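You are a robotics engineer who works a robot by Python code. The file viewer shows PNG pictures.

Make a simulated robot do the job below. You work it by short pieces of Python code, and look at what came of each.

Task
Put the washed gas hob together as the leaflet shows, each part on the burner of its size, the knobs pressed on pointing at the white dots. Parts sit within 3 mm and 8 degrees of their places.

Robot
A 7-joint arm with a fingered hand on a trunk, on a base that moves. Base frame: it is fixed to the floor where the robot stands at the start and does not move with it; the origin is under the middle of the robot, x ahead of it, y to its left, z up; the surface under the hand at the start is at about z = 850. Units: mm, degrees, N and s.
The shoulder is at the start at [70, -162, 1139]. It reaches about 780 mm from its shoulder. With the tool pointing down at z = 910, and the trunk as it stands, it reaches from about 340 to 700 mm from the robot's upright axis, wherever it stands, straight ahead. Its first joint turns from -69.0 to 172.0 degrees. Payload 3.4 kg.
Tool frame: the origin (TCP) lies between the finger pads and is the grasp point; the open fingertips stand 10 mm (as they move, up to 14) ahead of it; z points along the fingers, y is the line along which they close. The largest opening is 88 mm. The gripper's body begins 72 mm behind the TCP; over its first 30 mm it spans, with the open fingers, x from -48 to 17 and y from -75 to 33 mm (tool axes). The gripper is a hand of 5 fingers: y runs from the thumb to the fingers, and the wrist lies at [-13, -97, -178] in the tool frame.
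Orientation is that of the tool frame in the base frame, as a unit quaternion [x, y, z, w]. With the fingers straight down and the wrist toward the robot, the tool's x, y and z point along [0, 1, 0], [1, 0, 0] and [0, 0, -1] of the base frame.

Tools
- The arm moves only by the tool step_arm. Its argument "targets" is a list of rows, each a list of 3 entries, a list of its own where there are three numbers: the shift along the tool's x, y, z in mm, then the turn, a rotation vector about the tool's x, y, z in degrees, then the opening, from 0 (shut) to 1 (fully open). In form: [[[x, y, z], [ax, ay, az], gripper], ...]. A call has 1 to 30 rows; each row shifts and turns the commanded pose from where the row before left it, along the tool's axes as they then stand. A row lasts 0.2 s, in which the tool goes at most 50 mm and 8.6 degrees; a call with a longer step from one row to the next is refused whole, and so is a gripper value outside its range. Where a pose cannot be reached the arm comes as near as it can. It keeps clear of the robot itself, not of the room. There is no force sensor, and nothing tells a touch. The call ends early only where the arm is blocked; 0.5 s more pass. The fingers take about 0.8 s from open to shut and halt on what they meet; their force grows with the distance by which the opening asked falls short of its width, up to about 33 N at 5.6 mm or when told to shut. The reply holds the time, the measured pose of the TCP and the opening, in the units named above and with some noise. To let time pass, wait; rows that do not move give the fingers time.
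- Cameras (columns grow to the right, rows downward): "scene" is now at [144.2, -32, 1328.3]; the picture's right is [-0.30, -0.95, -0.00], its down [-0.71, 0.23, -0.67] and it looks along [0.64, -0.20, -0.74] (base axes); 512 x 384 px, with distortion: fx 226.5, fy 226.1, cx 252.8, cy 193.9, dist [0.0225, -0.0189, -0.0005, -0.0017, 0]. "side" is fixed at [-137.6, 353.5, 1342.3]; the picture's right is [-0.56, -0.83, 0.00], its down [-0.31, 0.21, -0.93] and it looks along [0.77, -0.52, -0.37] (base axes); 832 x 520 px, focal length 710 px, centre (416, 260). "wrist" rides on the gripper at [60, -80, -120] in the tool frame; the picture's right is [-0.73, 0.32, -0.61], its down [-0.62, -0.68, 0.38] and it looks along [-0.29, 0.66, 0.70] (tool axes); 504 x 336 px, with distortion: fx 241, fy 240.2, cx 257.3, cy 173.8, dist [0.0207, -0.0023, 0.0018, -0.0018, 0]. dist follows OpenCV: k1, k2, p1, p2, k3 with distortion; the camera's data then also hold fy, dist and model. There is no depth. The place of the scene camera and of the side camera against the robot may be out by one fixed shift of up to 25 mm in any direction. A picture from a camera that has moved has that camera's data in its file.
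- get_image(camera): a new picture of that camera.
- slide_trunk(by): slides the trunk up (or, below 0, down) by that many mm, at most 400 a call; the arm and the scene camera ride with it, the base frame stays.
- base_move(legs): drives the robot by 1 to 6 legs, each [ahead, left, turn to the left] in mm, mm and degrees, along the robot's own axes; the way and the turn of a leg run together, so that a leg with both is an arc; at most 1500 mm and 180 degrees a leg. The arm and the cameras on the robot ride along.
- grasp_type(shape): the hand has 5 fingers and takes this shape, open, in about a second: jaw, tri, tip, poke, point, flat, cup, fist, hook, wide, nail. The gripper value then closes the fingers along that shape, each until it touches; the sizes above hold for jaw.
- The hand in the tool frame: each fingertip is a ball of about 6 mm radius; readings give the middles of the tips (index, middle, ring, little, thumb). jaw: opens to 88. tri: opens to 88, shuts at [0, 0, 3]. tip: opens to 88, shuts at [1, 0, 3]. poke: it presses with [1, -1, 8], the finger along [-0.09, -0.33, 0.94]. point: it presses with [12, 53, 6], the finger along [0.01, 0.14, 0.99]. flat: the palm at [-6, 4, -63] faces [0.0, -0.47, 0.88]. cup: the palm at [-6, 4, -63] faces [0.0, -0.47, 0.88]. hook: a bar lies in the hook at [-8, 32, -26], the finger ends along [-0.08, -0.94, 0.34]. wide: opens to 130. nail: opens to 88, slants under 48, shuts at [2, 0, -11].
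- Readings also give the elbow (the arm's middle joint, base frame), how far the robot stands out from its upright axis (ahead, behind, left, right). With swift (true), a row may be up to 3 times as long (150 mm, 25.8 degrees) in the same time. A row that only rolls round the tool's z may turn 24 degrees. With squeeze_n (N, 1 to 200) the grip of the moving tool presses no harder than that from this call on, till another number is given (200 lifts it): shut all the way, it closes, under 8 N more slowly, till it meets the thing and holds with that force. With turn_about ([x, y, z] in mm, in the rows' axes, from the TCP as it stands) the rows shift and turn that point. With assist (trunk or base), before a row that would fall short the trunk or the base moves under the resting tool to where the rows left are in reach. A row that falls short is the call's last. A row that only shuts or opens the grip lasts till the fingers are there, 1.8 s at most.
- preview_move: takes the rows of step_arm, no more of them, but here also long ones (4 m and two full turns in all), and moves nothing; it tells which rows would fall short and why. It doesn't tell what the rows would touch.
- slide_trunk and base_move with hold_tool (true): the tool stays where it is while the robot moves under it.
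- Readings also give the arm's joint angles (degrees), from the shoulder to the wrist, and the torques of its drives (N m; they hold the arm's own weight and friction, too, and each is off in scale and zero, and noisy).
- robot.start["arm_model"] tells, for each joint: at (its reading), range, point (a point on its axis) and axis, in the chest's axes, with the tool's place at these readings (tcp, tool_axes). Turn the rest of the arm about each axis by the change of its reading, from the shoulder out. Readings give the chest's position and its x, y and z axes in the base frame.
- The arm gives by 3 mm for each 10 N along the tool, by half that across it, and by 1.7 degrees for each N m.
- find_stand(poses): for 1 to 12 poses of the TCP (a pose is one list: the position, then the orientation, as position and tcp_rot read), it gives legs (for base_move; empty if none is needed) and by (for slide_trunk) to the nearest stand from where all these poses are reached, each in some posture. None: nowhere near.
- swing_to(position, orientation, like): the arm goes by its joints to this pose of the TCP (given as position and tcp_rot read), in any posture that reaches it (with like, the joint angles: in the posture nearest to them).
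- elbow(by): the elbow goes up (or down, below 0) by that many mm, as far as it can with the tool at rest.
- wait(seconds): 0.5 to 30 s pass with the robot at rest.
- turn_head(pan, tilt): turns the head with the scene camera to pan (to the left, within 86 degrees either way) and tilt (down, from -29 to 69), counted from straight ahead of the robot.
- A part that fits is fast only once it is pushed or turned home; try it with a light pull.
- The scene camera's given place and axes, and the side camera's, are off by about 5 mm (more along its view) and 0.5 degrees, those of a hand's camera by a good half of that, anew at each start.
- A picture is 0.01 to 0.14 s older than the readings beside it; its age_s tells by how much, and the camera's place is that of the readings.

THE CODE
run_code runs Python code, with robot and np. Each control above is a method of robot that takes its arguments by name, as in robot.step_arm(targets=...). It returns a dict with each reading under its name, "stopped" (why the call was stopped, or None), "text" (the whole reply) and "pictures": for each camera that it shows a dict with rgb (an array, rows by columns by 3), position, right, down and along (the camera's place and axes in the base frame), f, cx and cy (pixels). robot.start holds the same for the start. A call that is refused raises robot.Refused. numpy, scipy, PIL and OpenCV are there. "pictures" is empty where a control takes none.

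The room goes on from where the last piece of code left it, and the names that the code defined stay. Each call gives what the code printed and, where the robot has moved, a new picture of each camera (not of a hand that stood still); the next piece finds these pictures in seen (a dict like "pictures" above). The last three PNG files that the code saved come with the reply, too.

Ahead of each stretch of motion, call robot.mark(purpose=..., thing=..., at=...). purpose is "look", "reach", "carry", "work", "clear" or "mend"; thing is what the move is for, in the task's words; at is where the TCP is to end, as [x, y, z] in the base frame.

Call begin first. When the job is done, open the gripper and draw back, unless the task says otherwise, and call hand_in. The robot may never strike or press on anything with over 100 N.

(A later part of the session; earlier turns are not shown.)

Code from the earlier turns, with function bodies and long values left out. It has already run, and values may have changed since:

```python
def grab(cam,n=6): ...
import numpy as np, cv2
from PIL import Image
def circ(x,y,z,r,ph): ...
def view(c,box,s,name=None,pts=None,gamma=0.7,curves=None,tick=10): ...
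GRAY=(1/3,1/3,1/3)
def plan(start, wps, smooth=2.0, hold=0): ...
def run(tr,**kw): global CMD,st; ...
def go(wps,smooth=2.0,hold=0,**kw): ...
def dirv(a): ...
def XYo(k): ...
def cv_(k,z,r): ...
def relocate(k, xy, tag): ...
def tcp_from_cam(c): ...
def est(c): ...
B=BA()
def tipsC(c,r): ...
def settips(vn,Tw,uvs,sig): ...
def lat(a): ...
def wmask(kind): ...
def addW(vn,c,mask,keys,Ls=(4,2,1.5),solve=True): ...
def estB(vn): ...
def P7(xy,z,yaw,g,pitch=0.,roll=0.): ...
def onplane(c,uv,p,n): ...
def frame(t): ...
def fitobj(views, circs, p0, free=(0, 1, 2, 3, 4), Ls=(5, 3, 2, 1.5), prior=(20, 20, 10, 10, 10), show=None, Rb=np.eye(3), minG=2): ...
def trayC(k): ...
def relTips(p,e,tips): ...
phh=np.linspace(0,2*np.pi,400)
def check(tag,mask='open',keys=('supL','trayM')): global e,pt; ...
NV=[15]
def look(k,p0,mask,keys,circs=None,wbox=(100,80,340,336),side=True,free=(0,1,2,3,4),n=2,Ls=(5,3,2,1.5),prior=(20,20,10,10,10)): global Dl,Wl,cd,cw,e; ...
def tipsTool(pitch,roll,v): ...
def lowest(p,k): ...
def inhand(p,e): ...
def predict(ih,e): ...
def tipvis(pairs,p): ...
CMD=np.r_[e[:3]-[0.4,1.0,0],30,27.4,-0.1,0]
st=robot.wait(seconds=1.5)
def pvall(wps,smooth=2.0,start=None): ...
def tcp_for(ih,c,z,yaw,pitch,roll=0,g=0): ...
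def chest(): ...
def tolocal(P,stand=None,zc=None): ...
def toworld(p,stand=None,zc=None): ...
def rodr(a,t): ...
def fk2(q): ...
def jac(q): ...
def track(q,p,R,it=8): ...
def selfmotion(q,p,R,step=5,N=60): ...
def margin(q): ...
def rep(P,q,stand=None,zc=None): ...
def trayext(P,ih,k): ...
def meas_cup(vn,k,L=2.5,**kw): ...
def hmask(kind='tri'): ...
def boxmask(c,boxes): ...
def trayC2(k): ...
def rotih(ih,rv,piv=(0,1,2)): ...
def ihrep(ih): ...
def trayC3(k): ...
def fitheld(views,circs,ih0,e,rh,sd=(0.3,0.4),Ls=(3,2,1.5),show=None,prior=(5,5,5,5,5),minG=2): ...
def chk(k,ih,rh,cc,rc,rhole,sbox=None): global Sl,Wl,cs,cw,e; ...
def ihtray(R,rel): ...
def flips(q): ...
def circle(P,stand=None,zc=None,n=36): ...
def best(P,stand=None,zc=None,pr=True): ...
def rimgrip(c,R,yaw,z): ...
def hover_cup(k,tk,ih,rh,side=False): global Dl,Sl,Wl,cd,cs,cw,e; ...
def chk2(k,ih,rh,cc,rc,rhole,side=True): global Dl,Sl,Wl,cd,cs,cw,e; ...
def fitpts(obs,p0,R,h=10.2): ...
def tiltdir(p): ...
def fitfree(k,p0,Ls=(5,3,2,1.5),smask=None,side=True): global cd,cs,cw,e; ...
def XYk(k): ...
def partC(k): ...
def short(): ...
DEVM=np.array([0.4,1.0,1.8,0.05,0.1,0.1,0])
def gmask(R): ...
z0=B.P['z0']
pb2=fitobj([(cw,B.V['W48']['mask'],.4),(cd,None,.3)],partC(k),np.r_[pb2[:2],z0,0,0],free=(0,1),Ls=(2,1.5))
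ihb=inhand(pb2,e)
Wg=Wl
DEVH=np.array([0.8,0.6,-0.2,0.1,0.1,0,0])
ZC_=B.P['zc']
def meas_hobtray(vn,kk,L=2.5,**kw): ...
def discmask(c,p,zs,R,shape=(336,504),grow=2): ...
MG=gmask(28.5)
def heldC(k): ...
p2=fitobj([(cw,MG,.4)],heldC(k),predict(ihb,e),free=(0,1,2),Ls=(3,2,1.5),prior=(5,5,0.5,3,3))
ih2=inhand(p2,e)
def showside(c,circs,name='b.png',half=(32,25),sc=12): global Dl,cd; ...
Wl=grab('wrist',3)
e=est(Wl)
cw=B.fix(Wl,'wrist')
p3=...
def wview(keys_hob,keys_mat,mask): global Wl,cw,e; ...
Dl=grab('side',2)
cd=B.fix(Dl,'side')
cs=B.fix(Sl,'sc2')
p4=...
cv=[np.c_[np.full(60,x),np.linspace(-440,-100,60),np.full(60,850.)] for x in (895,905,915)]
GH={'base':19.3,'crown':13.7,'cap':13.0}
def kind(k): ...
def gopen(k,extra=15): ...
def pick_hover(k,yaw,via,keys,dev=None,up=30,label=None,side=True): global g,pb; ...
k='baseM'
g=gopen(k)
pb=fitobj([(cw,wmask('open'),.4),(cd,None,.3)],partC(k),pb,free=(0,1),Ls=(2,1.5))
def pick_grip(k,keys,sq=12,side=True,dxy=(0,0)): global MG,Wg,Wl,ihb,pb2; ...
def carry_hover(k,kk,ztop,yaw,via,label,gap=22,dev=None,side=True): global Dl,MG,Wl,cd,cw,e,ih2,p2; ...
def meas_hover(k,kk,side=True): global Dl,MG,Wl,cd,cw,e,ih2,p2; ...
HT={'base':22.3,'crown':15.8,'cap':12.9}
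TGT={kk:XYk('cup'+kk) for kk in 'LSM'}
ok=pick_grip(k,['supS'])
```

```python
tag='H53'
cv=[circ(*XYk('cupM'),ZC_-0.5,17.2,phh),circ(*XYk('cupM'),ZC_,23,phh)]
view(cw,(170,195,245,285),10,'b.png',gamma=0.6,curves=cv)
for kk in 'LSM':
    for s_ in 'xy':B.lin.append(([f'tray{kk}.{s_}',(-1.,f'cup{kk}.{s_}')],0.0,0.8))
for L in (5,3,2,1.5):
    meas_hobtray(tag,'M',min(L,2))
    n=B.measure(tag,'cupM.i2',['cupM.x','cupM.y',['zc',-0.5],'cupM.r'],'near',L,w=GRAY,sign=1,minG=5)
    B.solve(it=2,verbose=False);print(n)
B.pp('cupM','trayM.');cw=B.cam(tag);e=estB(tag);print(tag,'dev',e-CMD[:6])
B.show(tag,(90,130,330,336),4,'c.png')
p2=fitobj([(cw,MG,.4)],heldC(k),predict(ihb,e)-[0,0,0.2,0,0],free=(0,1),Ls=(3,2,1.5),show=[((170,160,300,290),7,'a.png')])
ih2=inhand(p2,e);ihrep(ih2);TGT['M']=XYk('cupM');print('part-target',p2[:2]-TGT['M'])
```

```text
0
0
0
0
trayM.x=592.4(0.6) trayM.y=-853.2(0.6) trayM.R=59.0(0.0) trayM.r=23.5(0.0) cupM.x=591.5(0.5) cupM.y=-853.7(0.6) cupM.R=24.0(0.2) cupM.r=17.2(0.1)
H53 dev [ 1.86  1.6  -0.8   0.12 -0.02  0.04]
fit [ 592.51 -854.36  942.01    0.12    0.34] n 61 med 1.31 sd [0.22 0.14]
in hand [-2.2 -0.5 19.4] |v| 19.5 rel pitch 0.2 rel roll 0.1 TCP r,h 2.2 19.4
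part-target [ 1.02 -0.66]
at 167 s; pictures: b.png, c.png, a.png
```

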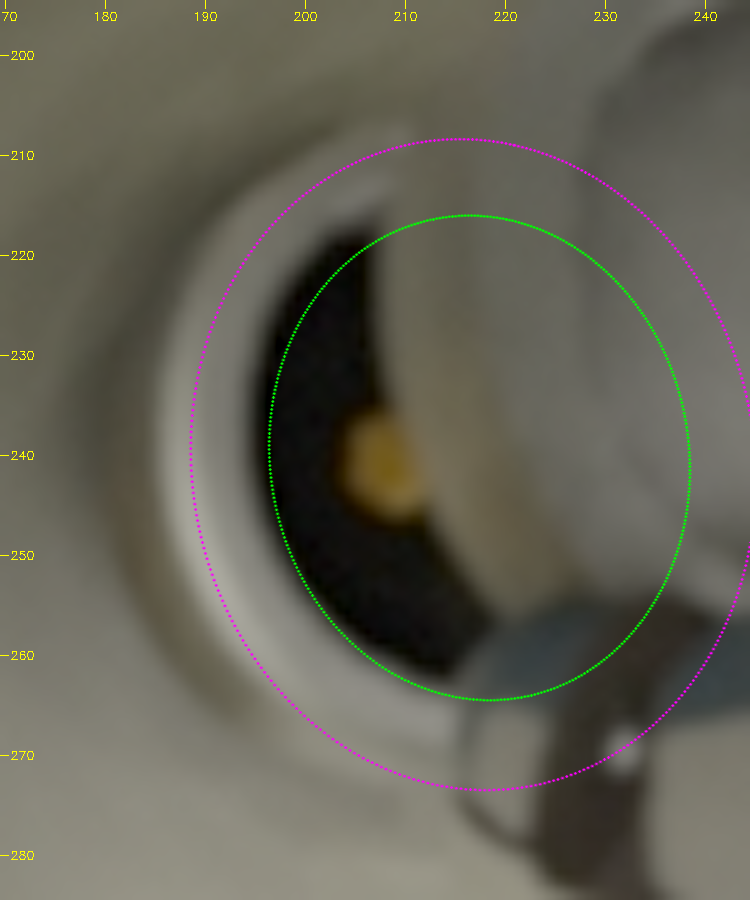

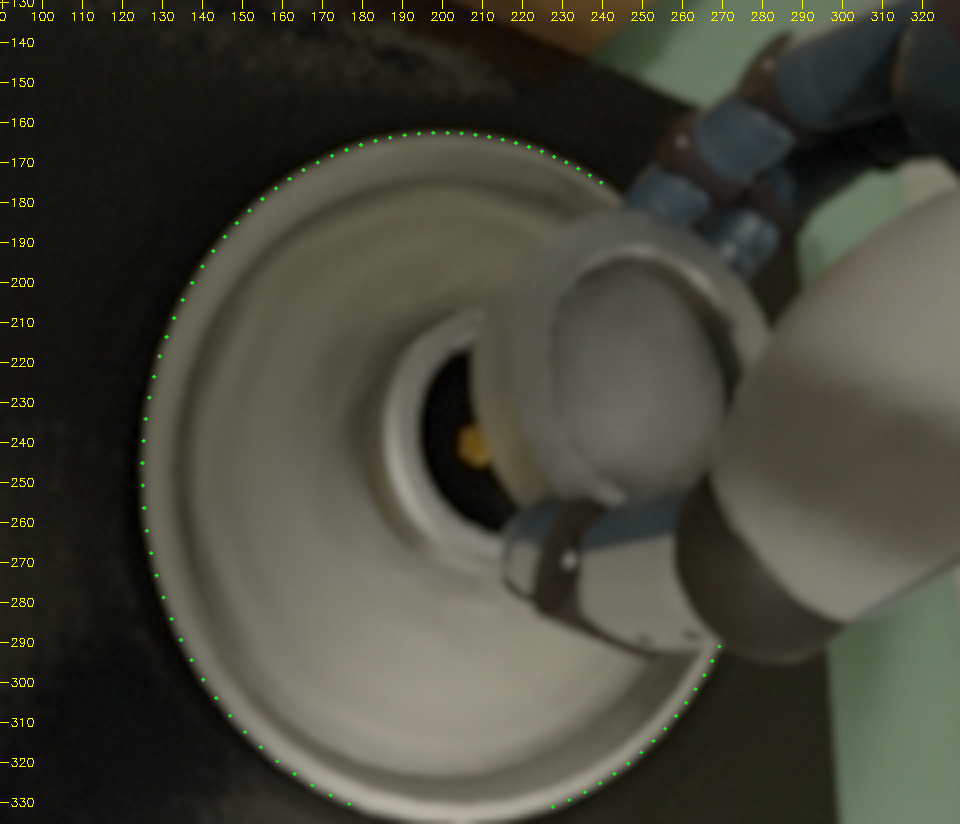

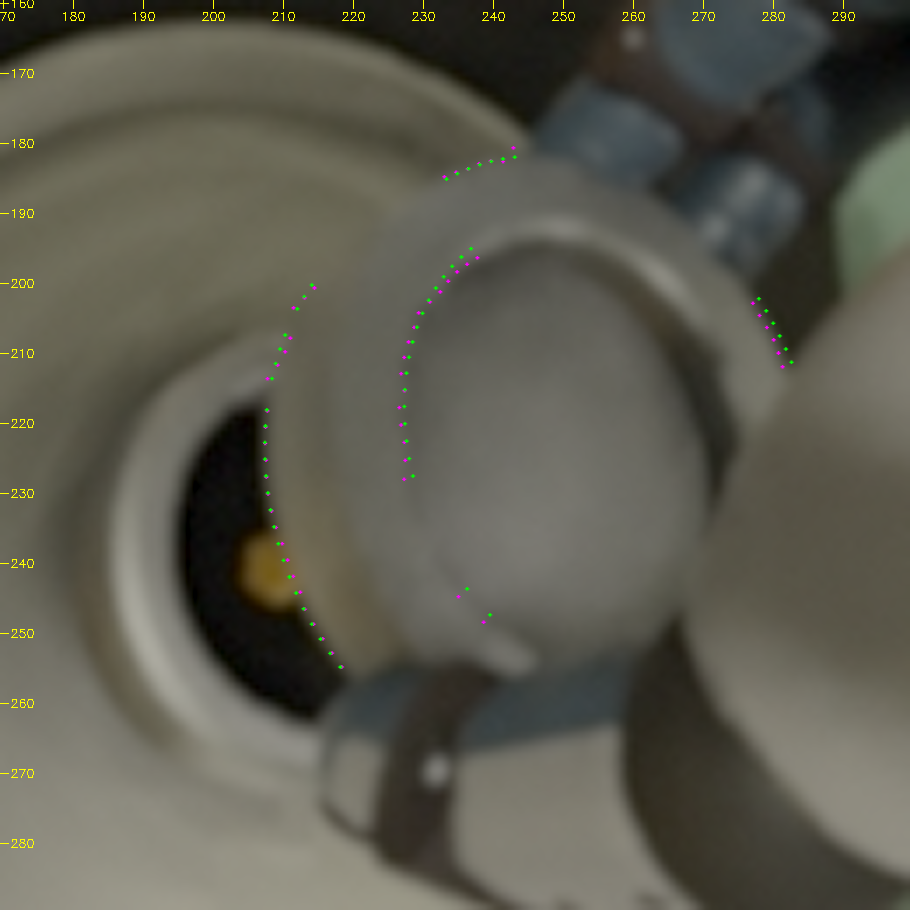

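```python
B.V[tag]['mask']=MG|discmask(cw,p2,(10,22.3),27)
for L in (3,2,1.5):
    meas_hobtray(tag,'M',min(L,2))
    n=B.measure(tag,'cupM.i2',['cupM.x','cupM.y',['zc',-0.5],'cupM.r'],'near',L,w=GRAY,sign=1,minG=5)
    B.solve(it=2,verbose=False);print(n)
B.pp('cupM','trayM.');cw=B.cam(tag);e=estB(tag);print(tag,'dev',e-CMD[:6])
B.show(tag,(90,130,330,336),4,'c.png')
c52=B.cam('W52');e52=estB('W52')
top=[(B.P['hb'],26,'far',None,0),(B.P['hb'],19.8,'near',GRAY,1)]
for c_,e_ in((c52,e52),(cw,e)):
    pp=fitobj([(c_,MG,.4)],top,predict(ihb,e_),free=(0,1,2),Ls=(3,2,1.5),prior=(20,20,20,3,3));ihrep(inhand(pp,e_))
    pp=fitobj([(c_,MG,.4)],top,predict(ihb,e_),free=(0,1),Ls=(3,2,1.5));ihrep(inhand(pp,e_));print(pp[:2]-XYk('cupM'))
Image.fromarray(np.hstack([view(c52,(195,165,295,285),7,None,gamma=0.6),view(cw,(195,165,295,285),7,None,gamma=0.6)])).save('a.png')
```

```text
23
25
25
trayM.x=592.3(0.5) trayM.y=-853.9(0.5) trayM.R=59.0(0.0) trayM.r=23.5(0.0) cupM.x=591.3(0.4) cupM.y=-853.0(0.5) cupM.R=23.9(0.2) cupM.r=17.3(0.1)
H53 dev [ 1.83  0.9  -0.74  0.12 -0.01  0.02]
fit [ 838.26 -304.76  855.52    0.     -0.  ] n 46 med 0.51 sd [0.79 0.3  1.1 ]
in hand [-1.  -1.1 19.6] |v| 19.7 rel pitch 0.2 rel roll 0.1 TCP r,h 1.4 19.6
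fit [ 837.97 -304.66  855.94    0.     -0.  ] n 46 med 0.54 sd [0.18 0.14]
in hand [-0.8 -1.4 19.2] |v| 19.3 rel pitch 0.2 rel roll 0.1 TCP r,h 1.5 19.2
[246.71 548.37]
fit [ 591.81 -854.79  941.65    0.1     0.34] n 40 med 0.67 sd [0.58 0.65 1.03]
in hand [-2.2 -1.3 19.8] |v| 20.0 rel pitch 0.2 rel roll 0.1 TCP r,h 2.5 19.8
fit [ 591.57 -854.43  942.27    0.1     0.34] n 39 med 0.71 sd [0.25 0.17]
in hand [-2.  -1.6 19.2] |v| 19.4 rel pitch 0.2 rel roll 0.1 TCP r,h 2.5 19.2
[ 0.31 -1.4 ]
at 167 s; pictures: c.png, a.png
```

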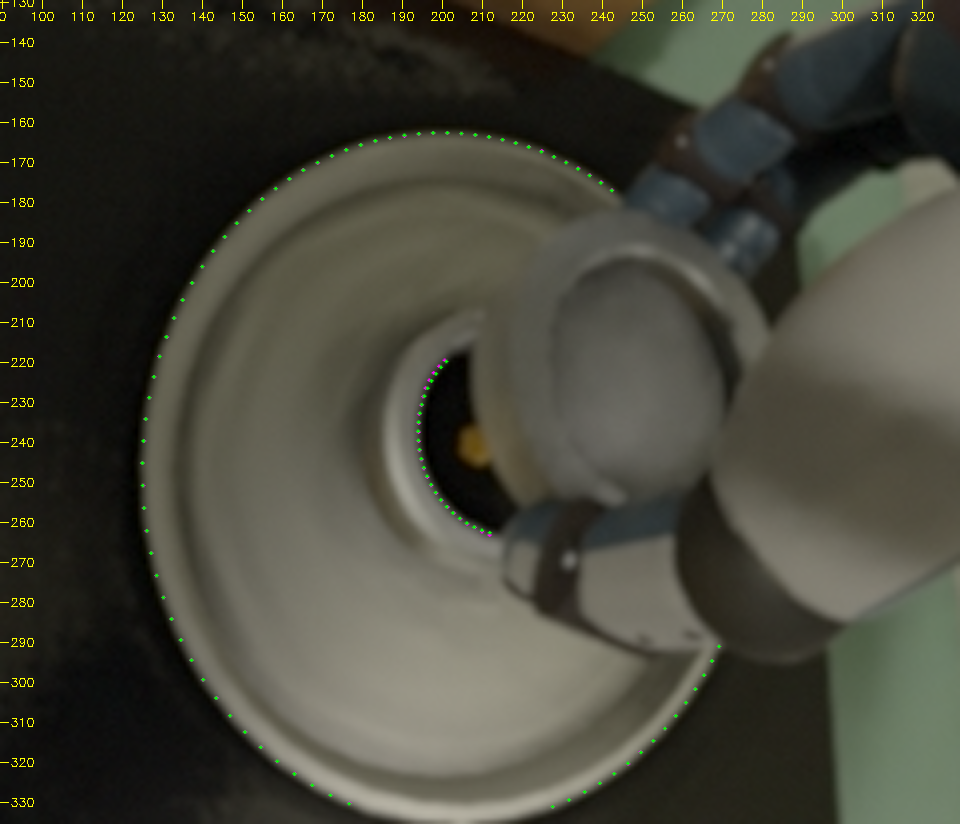

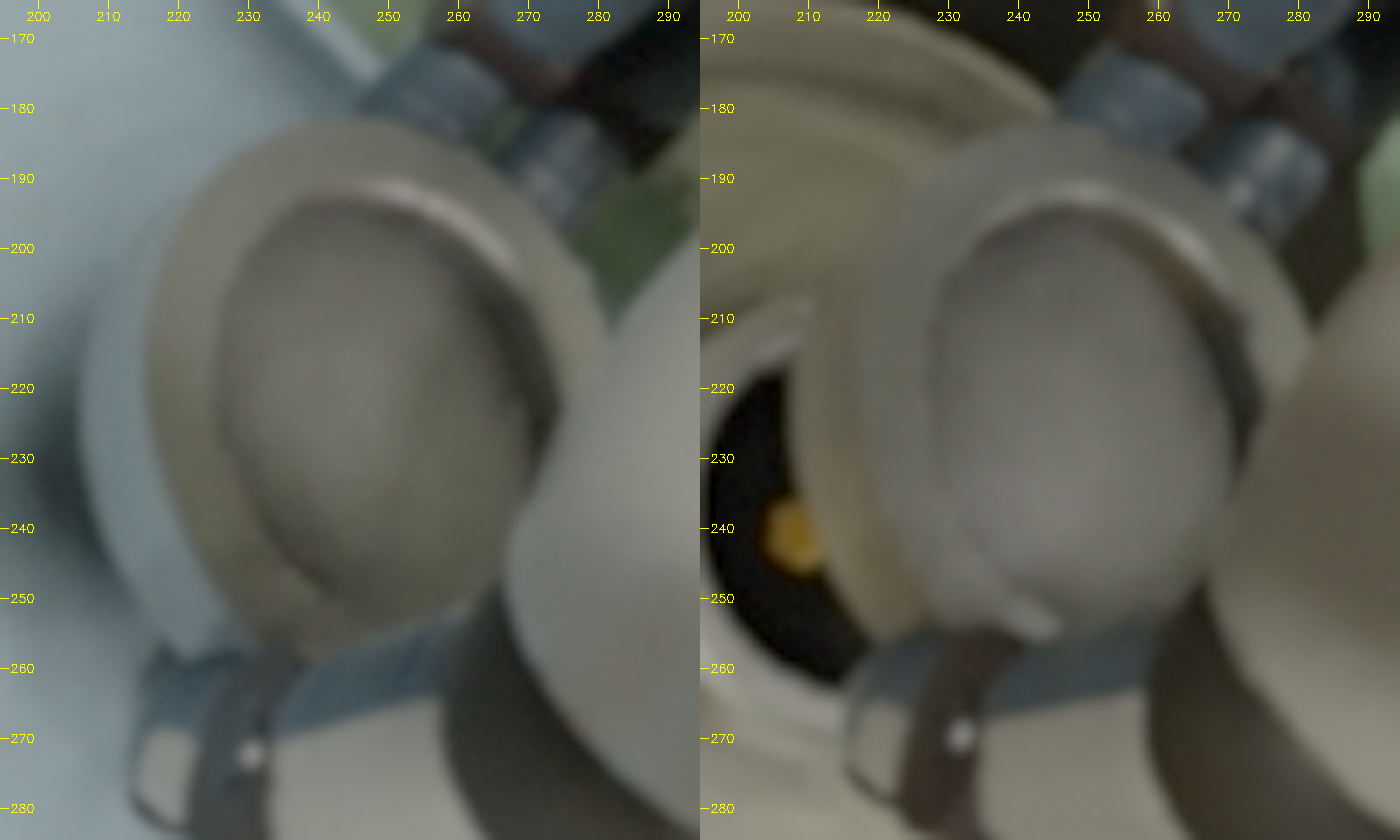

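```python
def heldC(k):
    R=B.P[k+'.R']
    if k.startswith('base'):return [(B.P['hb'],R,'far',None,0),(B.P['hb'],B.P[k+'.r'],'near',GRAY,1)]
def insert(k,kk,p,zentry,zseat,gain=0.85,pre=1.0):
    global Wl,e,cw,p3
    d=p[:2]-TGT[kk]
    H=CMD.copy();H[:2]-=gain*d;H[2]-=p[2]-(zentry+3)
    F=H.copy();F[2]-=zentry+3-zseat+pre
    dev0=e-CMD[:6];tq0=np.array(st['joint torques']);ih=inhand(p,e)
    go([(H,9),(F,4)],smooth=1.0)
    tag='H%d'%NV[0];NV[0]+=1
    Wl=grab('wrist',3);e=est(Wl);cw=B.fix(Wl,'wrist')
    B.addview(tag,Wl,'wrist',0.7,0.08);B.V[tag]['mask']=MG|discmask(cw,predict(ih,e),(0,HT[kind(k)]),B.P[k+'.R']+1.5)
    for L in (3,2,1.5):meas_hobtray(tag,kk,L);B.solve(it=2,verbose=False)
    cw=B.cam(tag);e=estB(tag);print('dev change',e-CMD[:6]-dev0,'torque change',np.array(st['joint torques'])-tq0)
    p3=fitobj([(cw,MG,.4)],heldC(k),predict(ih,e),free=(0,1),Ls=(4,3,2,1.5),show=[((170,160,300,290),7,'a.png')]);ihrep(inhand(p3,e))
    print('part-target',p3[:2]-TGT[kk],'above seat',(p3[2]-zseat).round(1))
TGT['M']=XYk('cupM');p2=pp.copy();p2[:2]+=[0.2,0.1]
insert(k,'M',p2,ZC_,911.6)
```

```text
rows 7 t 169.0 cmd [ 591.64 -853.16  930.55  -25.1    -0.1     0.      0.  ] meas-cmd [2.56 1.46 1.45 0.19 0.16 0.1 ] w 43.1 q [91.3, 114.1, -98.1, 48.0, 103.4, -48.3, -15.3] el [307.7, -642.7, 1133.2] tq [-1.58, -1.12, 2.4, -0.66, 0.04, 0.29, -0.03]
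  tips [[6.8, 27.4, 3.1], [-7.9, 27.5, 3.0], [-0.5, -29.9, 2.2]]
dev change [-0.37 -0.42  2.2   0.06  0.16  0.03] torque change [ 0.29 -1.94 -1.21 -0.76 -0.11 -0.24 -0.12]
fit [ 590.96 -853.35  912.8     0.06    0.18] n 39 med 0.69 sd [0.25 0.18]
in hand [-1.5 -1.7 19.2] |v| 19.3 rel pitch 0.2 rel roll 0.1 TCP r,h 2.2 19.2
part-target [-0.3  -0.32] above seat 1.2
at 169 s; pictures: scene, wrist, side, a.png
```

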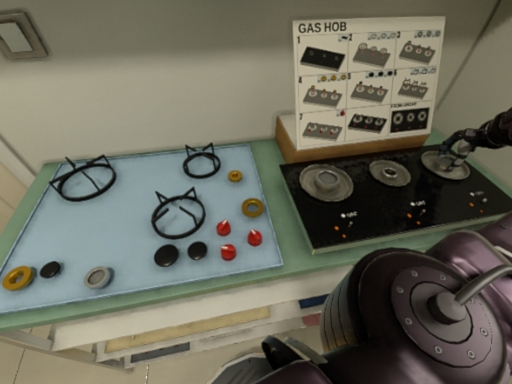

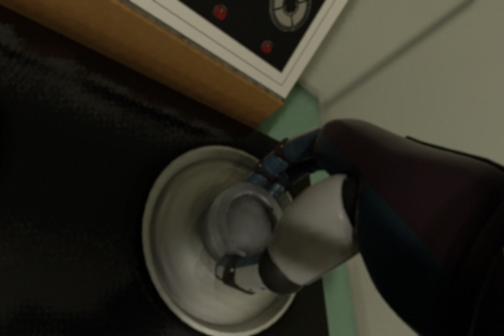

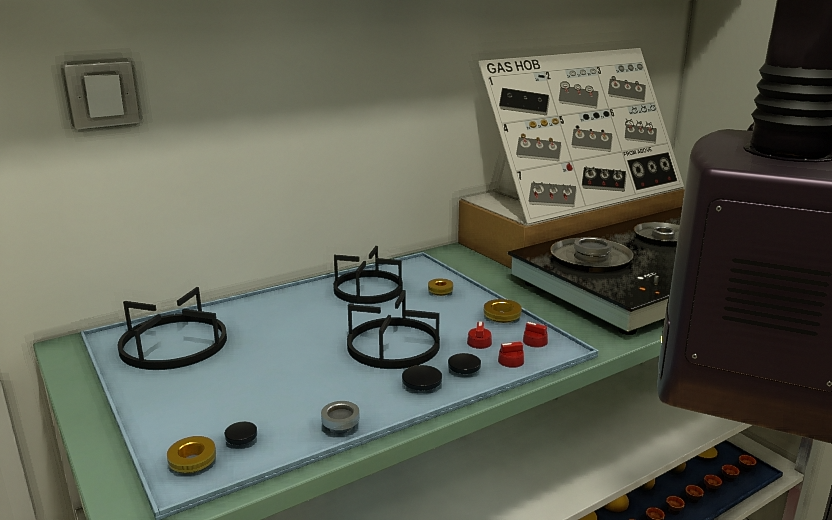

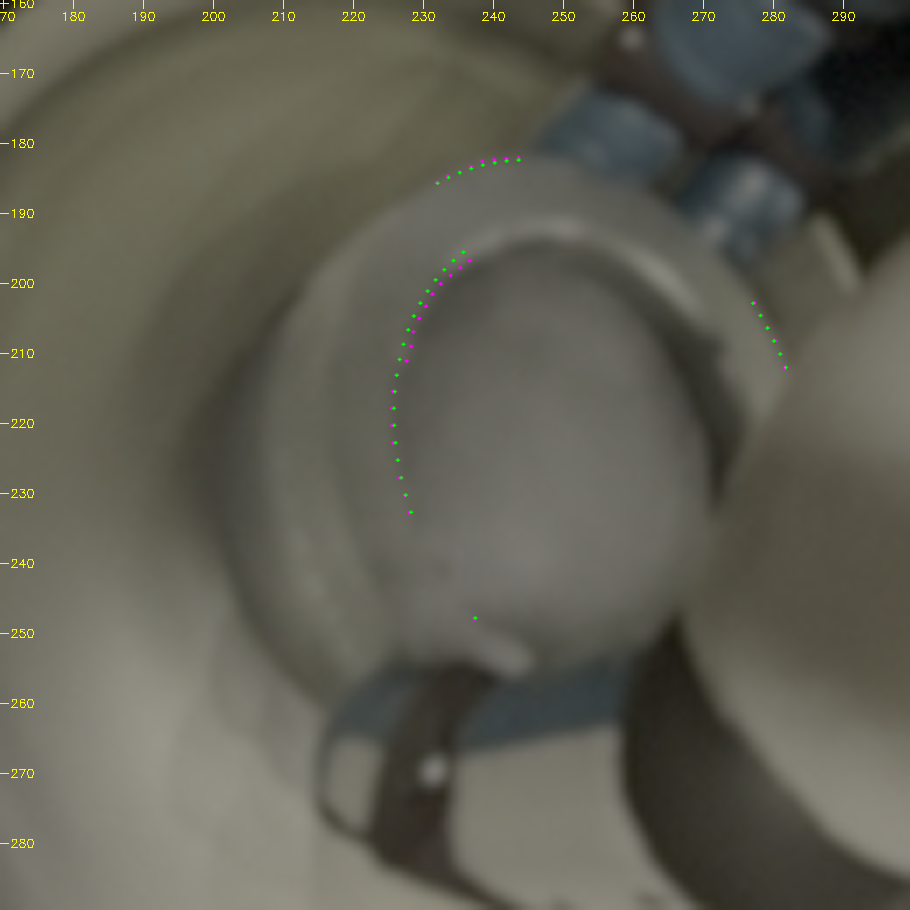

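```python
def release(k,kk,zseat,label,up=42,gnext=None,side=False,mat=()):
    global p4,Dl,cd
    O=CMD.copy();O[6]=gopen(k);O[2]+=1.0
    U=O.copy();U[2]+=up
    robot.mark(purpose='clear',thing=label,at=list(U[:3]))
    run(np.vstack([[O,O],plan(O,[(U,20)],1.0)]))
    wview(kk,list(mat),wmask('open')|discmask(B.fix(grab('wrist',1),'wrist'),np.r_[TGT[kk],zseat,0,0],(0,HT[kind(k)]),B.P[k+'.R']+1))
    vs=[(cw,wmask('open'),.4)]
    if side:
        Dl=grab('side',2);cd=B.fix(Dl,'side');vs.append((cd,boxmask(cd,[(678,150,832,300)]),.4))
    p4=fitobj(vs,placedC(k),np.r_[TGT[kk],zseat,0,0],free=(0,1,2),Ls=(3,2,1.5),show=[((150,170,280,300),7,'c.png')])
    print('placed-target',p4[:2]-TGT[kk],'z-seat',(p4[2]-zseat).round(1))
    pp=fitobj(vs,placedC(k),np.r_[TGT[kk],zseat,0,0],free=(0,1),Ls=(3,2,1.5));print('at seat height',pp[:2]-TGT[kk])
    return pp
def placedC(k):
    R=B.P[k+'.R']
    if k.startswith('base'):return [(B.P['hb'],R,'far',None,0),(B.P['hb'],B.P[k+'.r'],'near',GRAY,1),(10.5,R,'near',None,0)]
PL={'baseL':np.array([597.7,-502.8])}
PL['baseM']=release(k,'M',911.8,'medium burner base')[:2]
k='baseS';g=gopen(k)
pick_hover(k,45,[(P7((585,-600),982,5,g),48),(P7((612,-400),982,28,g),48),(P7((592,-180),968,40,g),48),(P7((486,20),932,45,g),44)],['capS','crownM'],label='small burner base')
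```

```text
rows 6 t 170.7 cmd [ 591.64 -853.16  973.55  -25.1    -0.1     0.      0.76] meas-cmd [ 1.36  2.86 -0.55  0.19  0.    0.06] w 67.0 q [84.7, 115.0, -86.9, 49.5, 100.5, -53.9, -13.1] el [303.8, -644.8, 1150.6] tq [-1.31, 0.27, 3.51, -0.41, 0.22, 0.42, 0.04]
  tips [[6.4, 41.0, 4.0], [-6.5, 38.8, 2.5], [0.9, -40.1, 2.1]]
H55 dev [ 0.17  1.21 -0.26  0.18 -0.06  0.06] raw [-0.38  2.07 -0.81  0.18 -0.1   0.08]
fit [ 591.46 -854.08  911.03    0.      0.  ] n 104 med 0.61 sd [0.23 0.29 0.58]
placed-target [ 0.2  -1.05] z-seat -0.8
fit [ 591.17 -853.72  911.8     0.      0.  ] n 106 med 0.65 sd [0.13 0.13]
at seat height [-0.09 -0.69]
25 rows; k 1 | every row is in reach
fingertips at the last pose, as now bent (base frame): [[500.0, 71.0, 870.0], [510.0, 61.0, 871.0], [488.0, 19.0, 921.0], [493.0, 12.0, 926.0], [449.0, 10.0, 872.0]]
rows 23 t 176.6 cmd [476.99  36.73 903.45  44.95  -0.1   -0.1    0.67] meas-cmd [ 0.81  0.97 -0.55  0.02  0.12  0.36] w 59.5 q [98.9, 18.1, -112.1, 117.2, 49.0, -69.0, 97.5] el [543.7, -249.3, 1173.8] tq [12.0, -0.27, 4.37, 0.05, -0.32, -0.13, 0.05]
  tips [[6.7, 36.4, 4.0], [-7.8, 35.7, 3.4], [0.3, -35.6, 1.7]]
[]
W56 pose [477.94  36.29 904.21  44.83   0.11   0.17] dev [ 0.95 -0.45  0.76 -0.12  0.21  0.27] raw dev [ 1.48 -0.46  0.95 -0.14  0.23  0.28]
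fit [477.23  37.31 855.95   0.     0.  ] n 115 med 0.7 sd [0.14 0.13]
part in tool [ 1.09  0.12 48.26]
r,h: [(36.6, 44.3), (36.6, 44.9), (22.7, 95.2), (32.1, 100.5), (35.8, 46.5)]
moved [-0.16 -0.43]
at 177 s; pictures: scene, wrist, side, c.png, a.png, b.png
```

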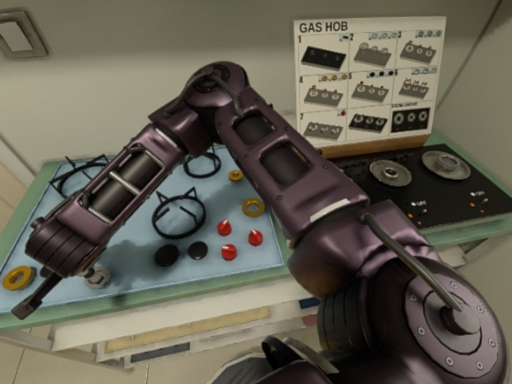

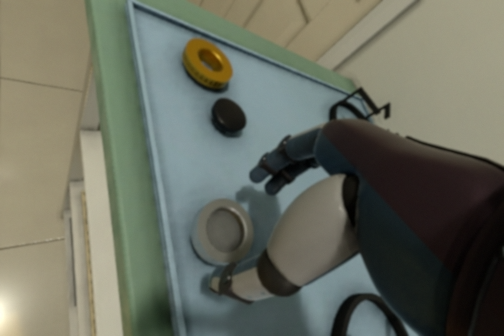

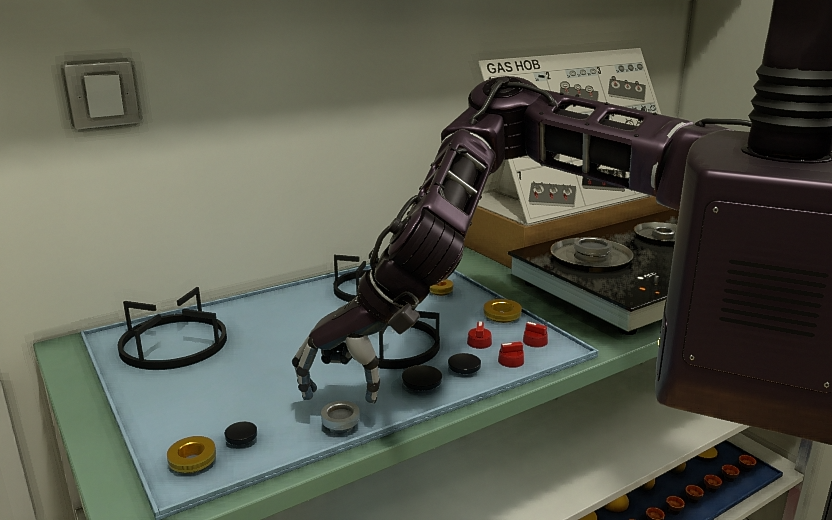

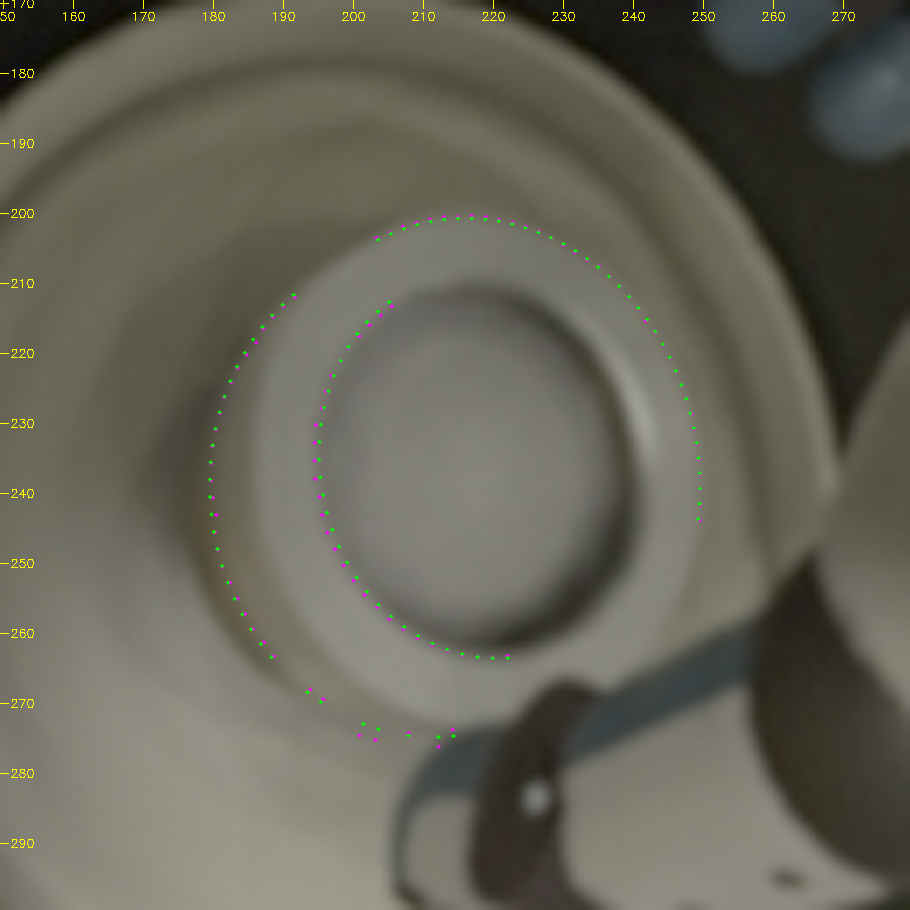

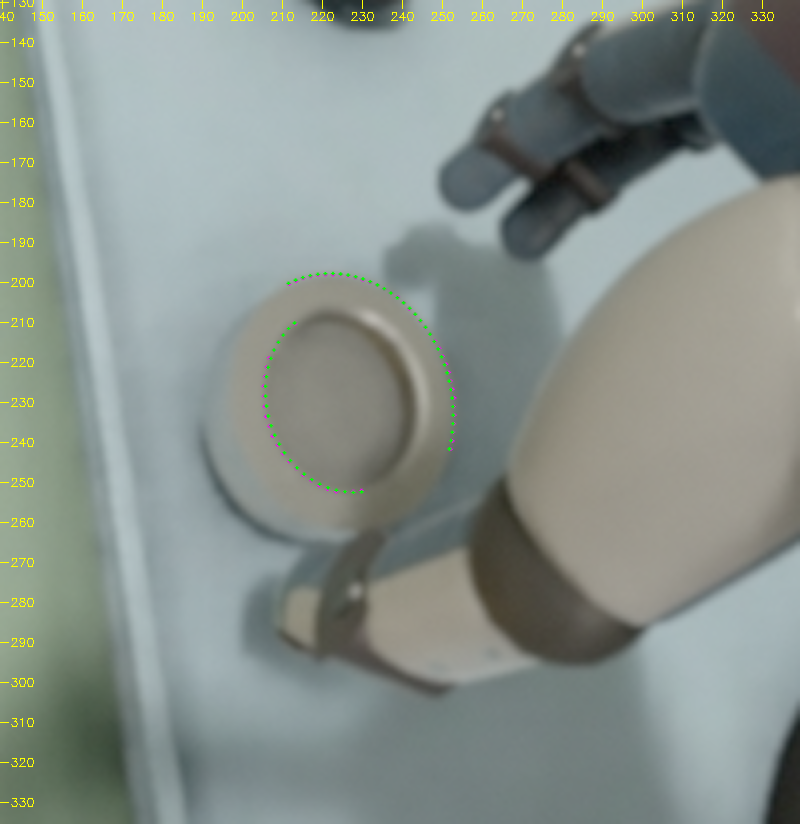

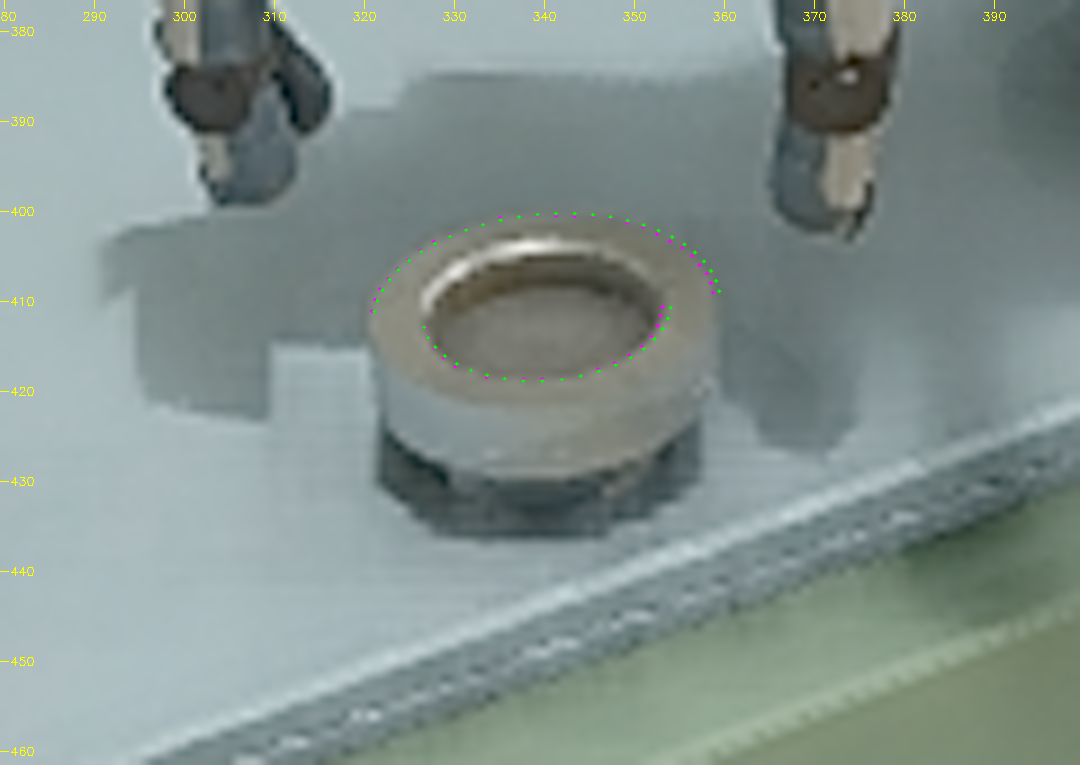

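```python
HB={'base':10.0,'crown':5.0,'cap':7.0}
def meas_hover(k,kk,side=True):
    global e,cw,cd,Wl,Dl,p2,ih2,MG,tag
    tag='H%d'%NV[0];NV[0]+=1
    Wl=grab('wrist',3);e=est(Wl);cw=B.fix(Wl,'wrist');R=B.P[k+'.R']
    p=predict(ihb,e);MG=gmask(R-1)
    B.addview(tag,Wl,'wrist',0.7,0.08);B.V[tag]['mask']=MG|discmask(cw,p,(HB[kind(k)],HT[kind(k)]),R+1.5)
    for L in (4,3,2,1.5):
        meas_hobtray(tag,kk,L)
        if kind(k)=='base':B.measure(tag,f'cup{kk}.i2',[f'cup{kk}.x',f'cup{kk}.y',['zc',-0.5],f'cup{kk}.r'],'near',L,w=GRAY,sign=1,minG=5)
        B.solve(it=2,verbose=False)
    B.pp('cup'+kk,f'tray{kk}.');cw=B.cam(tag);e=estB(tag);print(tag,'dev',e-CMD[:6],'raw',est(Wl)-CMD[:6])
    B.show(tag,(90,130,330,336),4,'c.png')
    p2=fitobj([(cw,MG,.4)],heldC(k),predict(ihb,e)-[0,0,0.2,0,0],free=(0,1),Ls=(4,3,2,1.5),show=[((170,160,300,290),7,'a.png')])
    ih2=inhand(p2,e);ihrep(ih2)
    if kind(k)=='base':TGT[kk]=XYk('cup'+kk)
    print('part-target',p2[:2]-TGT[kk])
ok=pick_grip(k,['capS','crownM'])
if ok:
    U=CMD.copy();U[2]=925;U[0]+=8;U[1]-=8
    carry_hover(k,'S',ZC_,8,[(U,24),(P7((585,-150),968,40,0),46),(P7((612,-400),980,28,0),48),(P7((596,-655),974,10,0),46)],'small burner base',dev=np.array([1.0,0.6,-0.8,0.1,0.1,0,0]))
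```

```text
rows 6 t 179.4 cmd [476.28  37.75 874.49  45.12  -0.21  -0.27   0.  ] meas-cmd [ 0.52  0.25  0.51  0.47 -0.22  0.09] w 38.3 q [95.9, 16.7, -114.6, 115.2, 45.4, -67.4, 98.6] el [544.3, -241.7, 1158.6] tq [12.4, -0.66, 4.35, 0.12, -0.26, -0.14, 0.06]
  tips [[6.3, 24.3, 3.1], [-7.4, 25.1, 2.2], [1.0, -25.9, 2.9]]
W57 pose [476.91  38.79 874.77  45.45  -0.36  -0.21] dev [ 0.63  1.04  0.28  0.33 -0.15  0.06] raw dev [ 0.51  1.2  -0.02  0.35 -0.16  0.09]
fit [476.97  37.27 855.95   0.     0.  ] n 82 med 0.56 sd [0.15 0.18]
part in tool [-1.04 -0.92 18.83]
r,h: [(26.4, 15.5), (26.9, 16.5), (21.1, 69.0), (29.0, 74.5), (25.0, 16.1)]
in hand [-1.  -0.9 18.8] |v| 18.9 rel pitch -0.4 rel roll -0.2 TCP r,h 1.5 18.8
23 rows; k 1 | every row is in reach
fingertips at the last pose, as now bent (base frame): [[619.0, -671.0, 927.0], [621.0, -685.0, 927.0], [593.0, -703.0, 980.0], [593.0, -712.0, 985.0], [569.0, -685.0, 928.0]]
rows 22 t 185.0 cmd [ 594.27 -682.49  962.44    7.9    -0.1     0.      0.  ] meas-cmd [ 2.13  1.49 -0.04 -0.03  0.2   0.24] w 35.4 q [106.0, 125.8, -91.3, 89.8, 90.3, -65.8, -16.0] el [251.2, -644.5, 1094.5] tq [-1.98, -4.88, 4.91, 1.09, 0.18, 0.45, 0.08]
  tips [[8.4, 22.8, 3.5], [-7.2, 24.0, 2.9], [1.1, -25.6, 2.7]]
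[]
trayS.x=595.5(0.4) trayS.y=-683.0(0.4) trayS.R=50.9(0.0) trayS.r=19.4(0.0) cupS.x=594.6(0.3) cupS.y=-682.8(0.3) cupS.R=19.5(0.1) cupS.r=13.3(0.1)
H58 dev [1.87 0.02 0.5  0.01 0.11 0.29] raw [ 2.29 -0.23  0.7   0.01  0.12  0.28]
fit [ 595.01 -683.6   943.9     0.54   -0.29] n 32 med 0.74 sd [0.29 0.27]
in hand [-1.1 -1.3 19. ] |v| 19.1 rel pitch -0.4 rel roll -0.2 TCP r,h 1.8 19.0
part-target [ 0.41 -0.79]
at 185 s; pictures: scene, wrist, side, b.png, c.png, a.png
```

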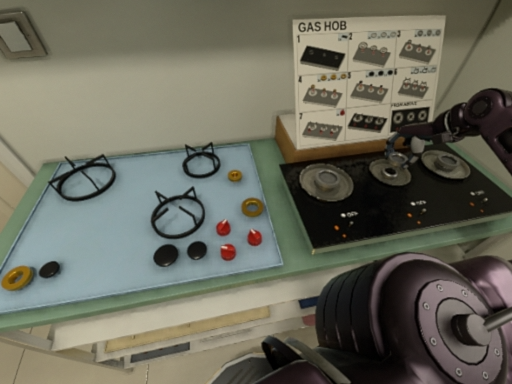

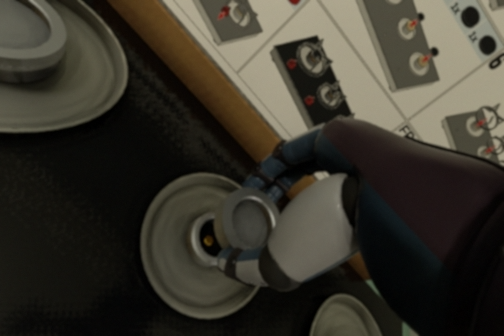

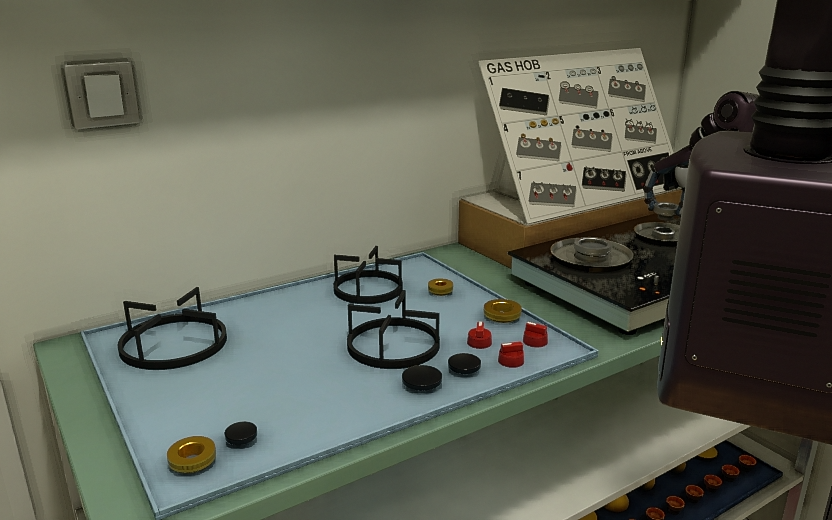

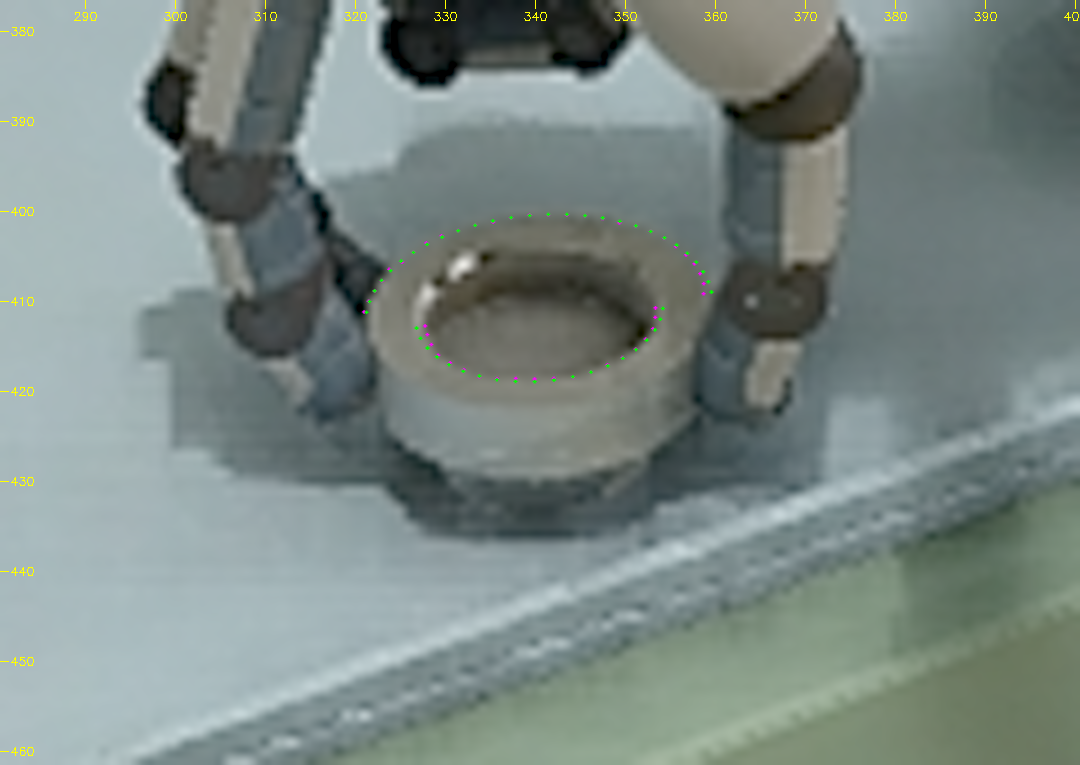

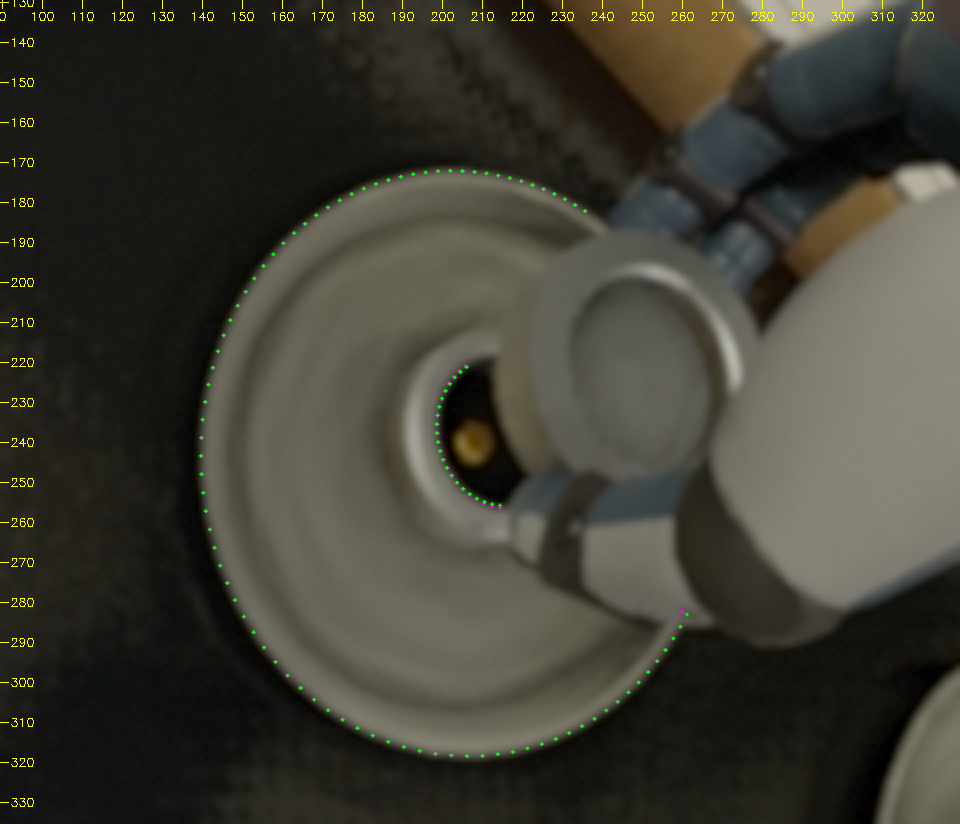

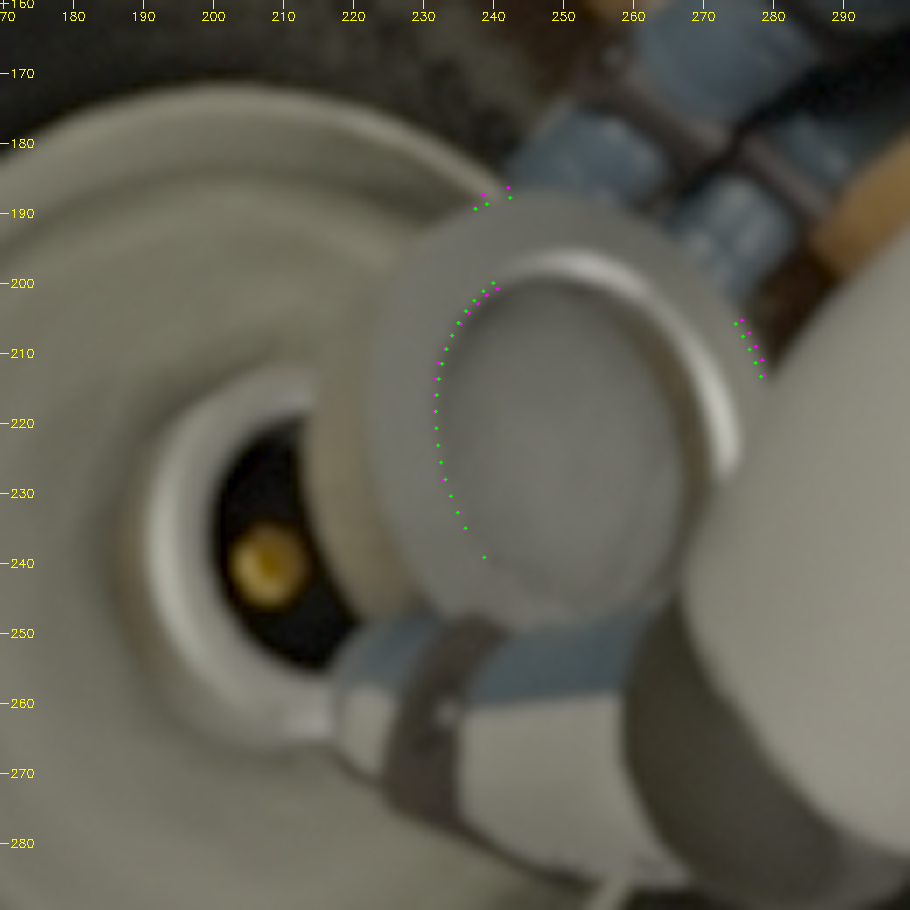

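```python
p2[0]+=0.3
insert(k,'S',p2,ZC_,911.8)
showside(TGT['S'],[circ(*TGT['S'],911.8+22.3,22,phh),circ(*TGT['S'],ZC_,19,phh)],half=(26,22),sc=14)
```

```text
rows 7 t 186.5 cmd [ 593.66 -681.82  929.34    7.9    -0.1     0.      0.  ] meas-cmd [ 1.64  0.92  1.86 -0.03  0.36  0.23] w 35.7 q [107.6, 126.7, -97.7, 89.6, 89.9, -60.7, -17.2] el [244.6, -642.8, 1087.1] tq [-1.55, -5.04, 4.03, 0.59, 0.17, 0.32, 0.0]
  tips [[8.4, 22.8, 3.5], [-7.2, 24.0, 2.9], [1.1, -25.6, 2.7]]
dev change [ 0.67  0.16  1.06 -0.05  0.01 -0.02] torque change [ 0.43 -0.16 -0.88 -0.5  -0.01 -0.13 -0.08]
fit [ 595.33 -682.83  911.86    0.53   -0.31] n 32 med 0.68 sd [0.26 0.2 ]
in hand [-1.1 -1.  19. ] |v| 19.1 rel pitch -0.4 rel roll -0.2 TCP r,h 1.7 19.0
part-target [ 0.74 -0.02] above seat 0.1
at 187 s; pictures: scene, wrist, side, a.png, b.png
```

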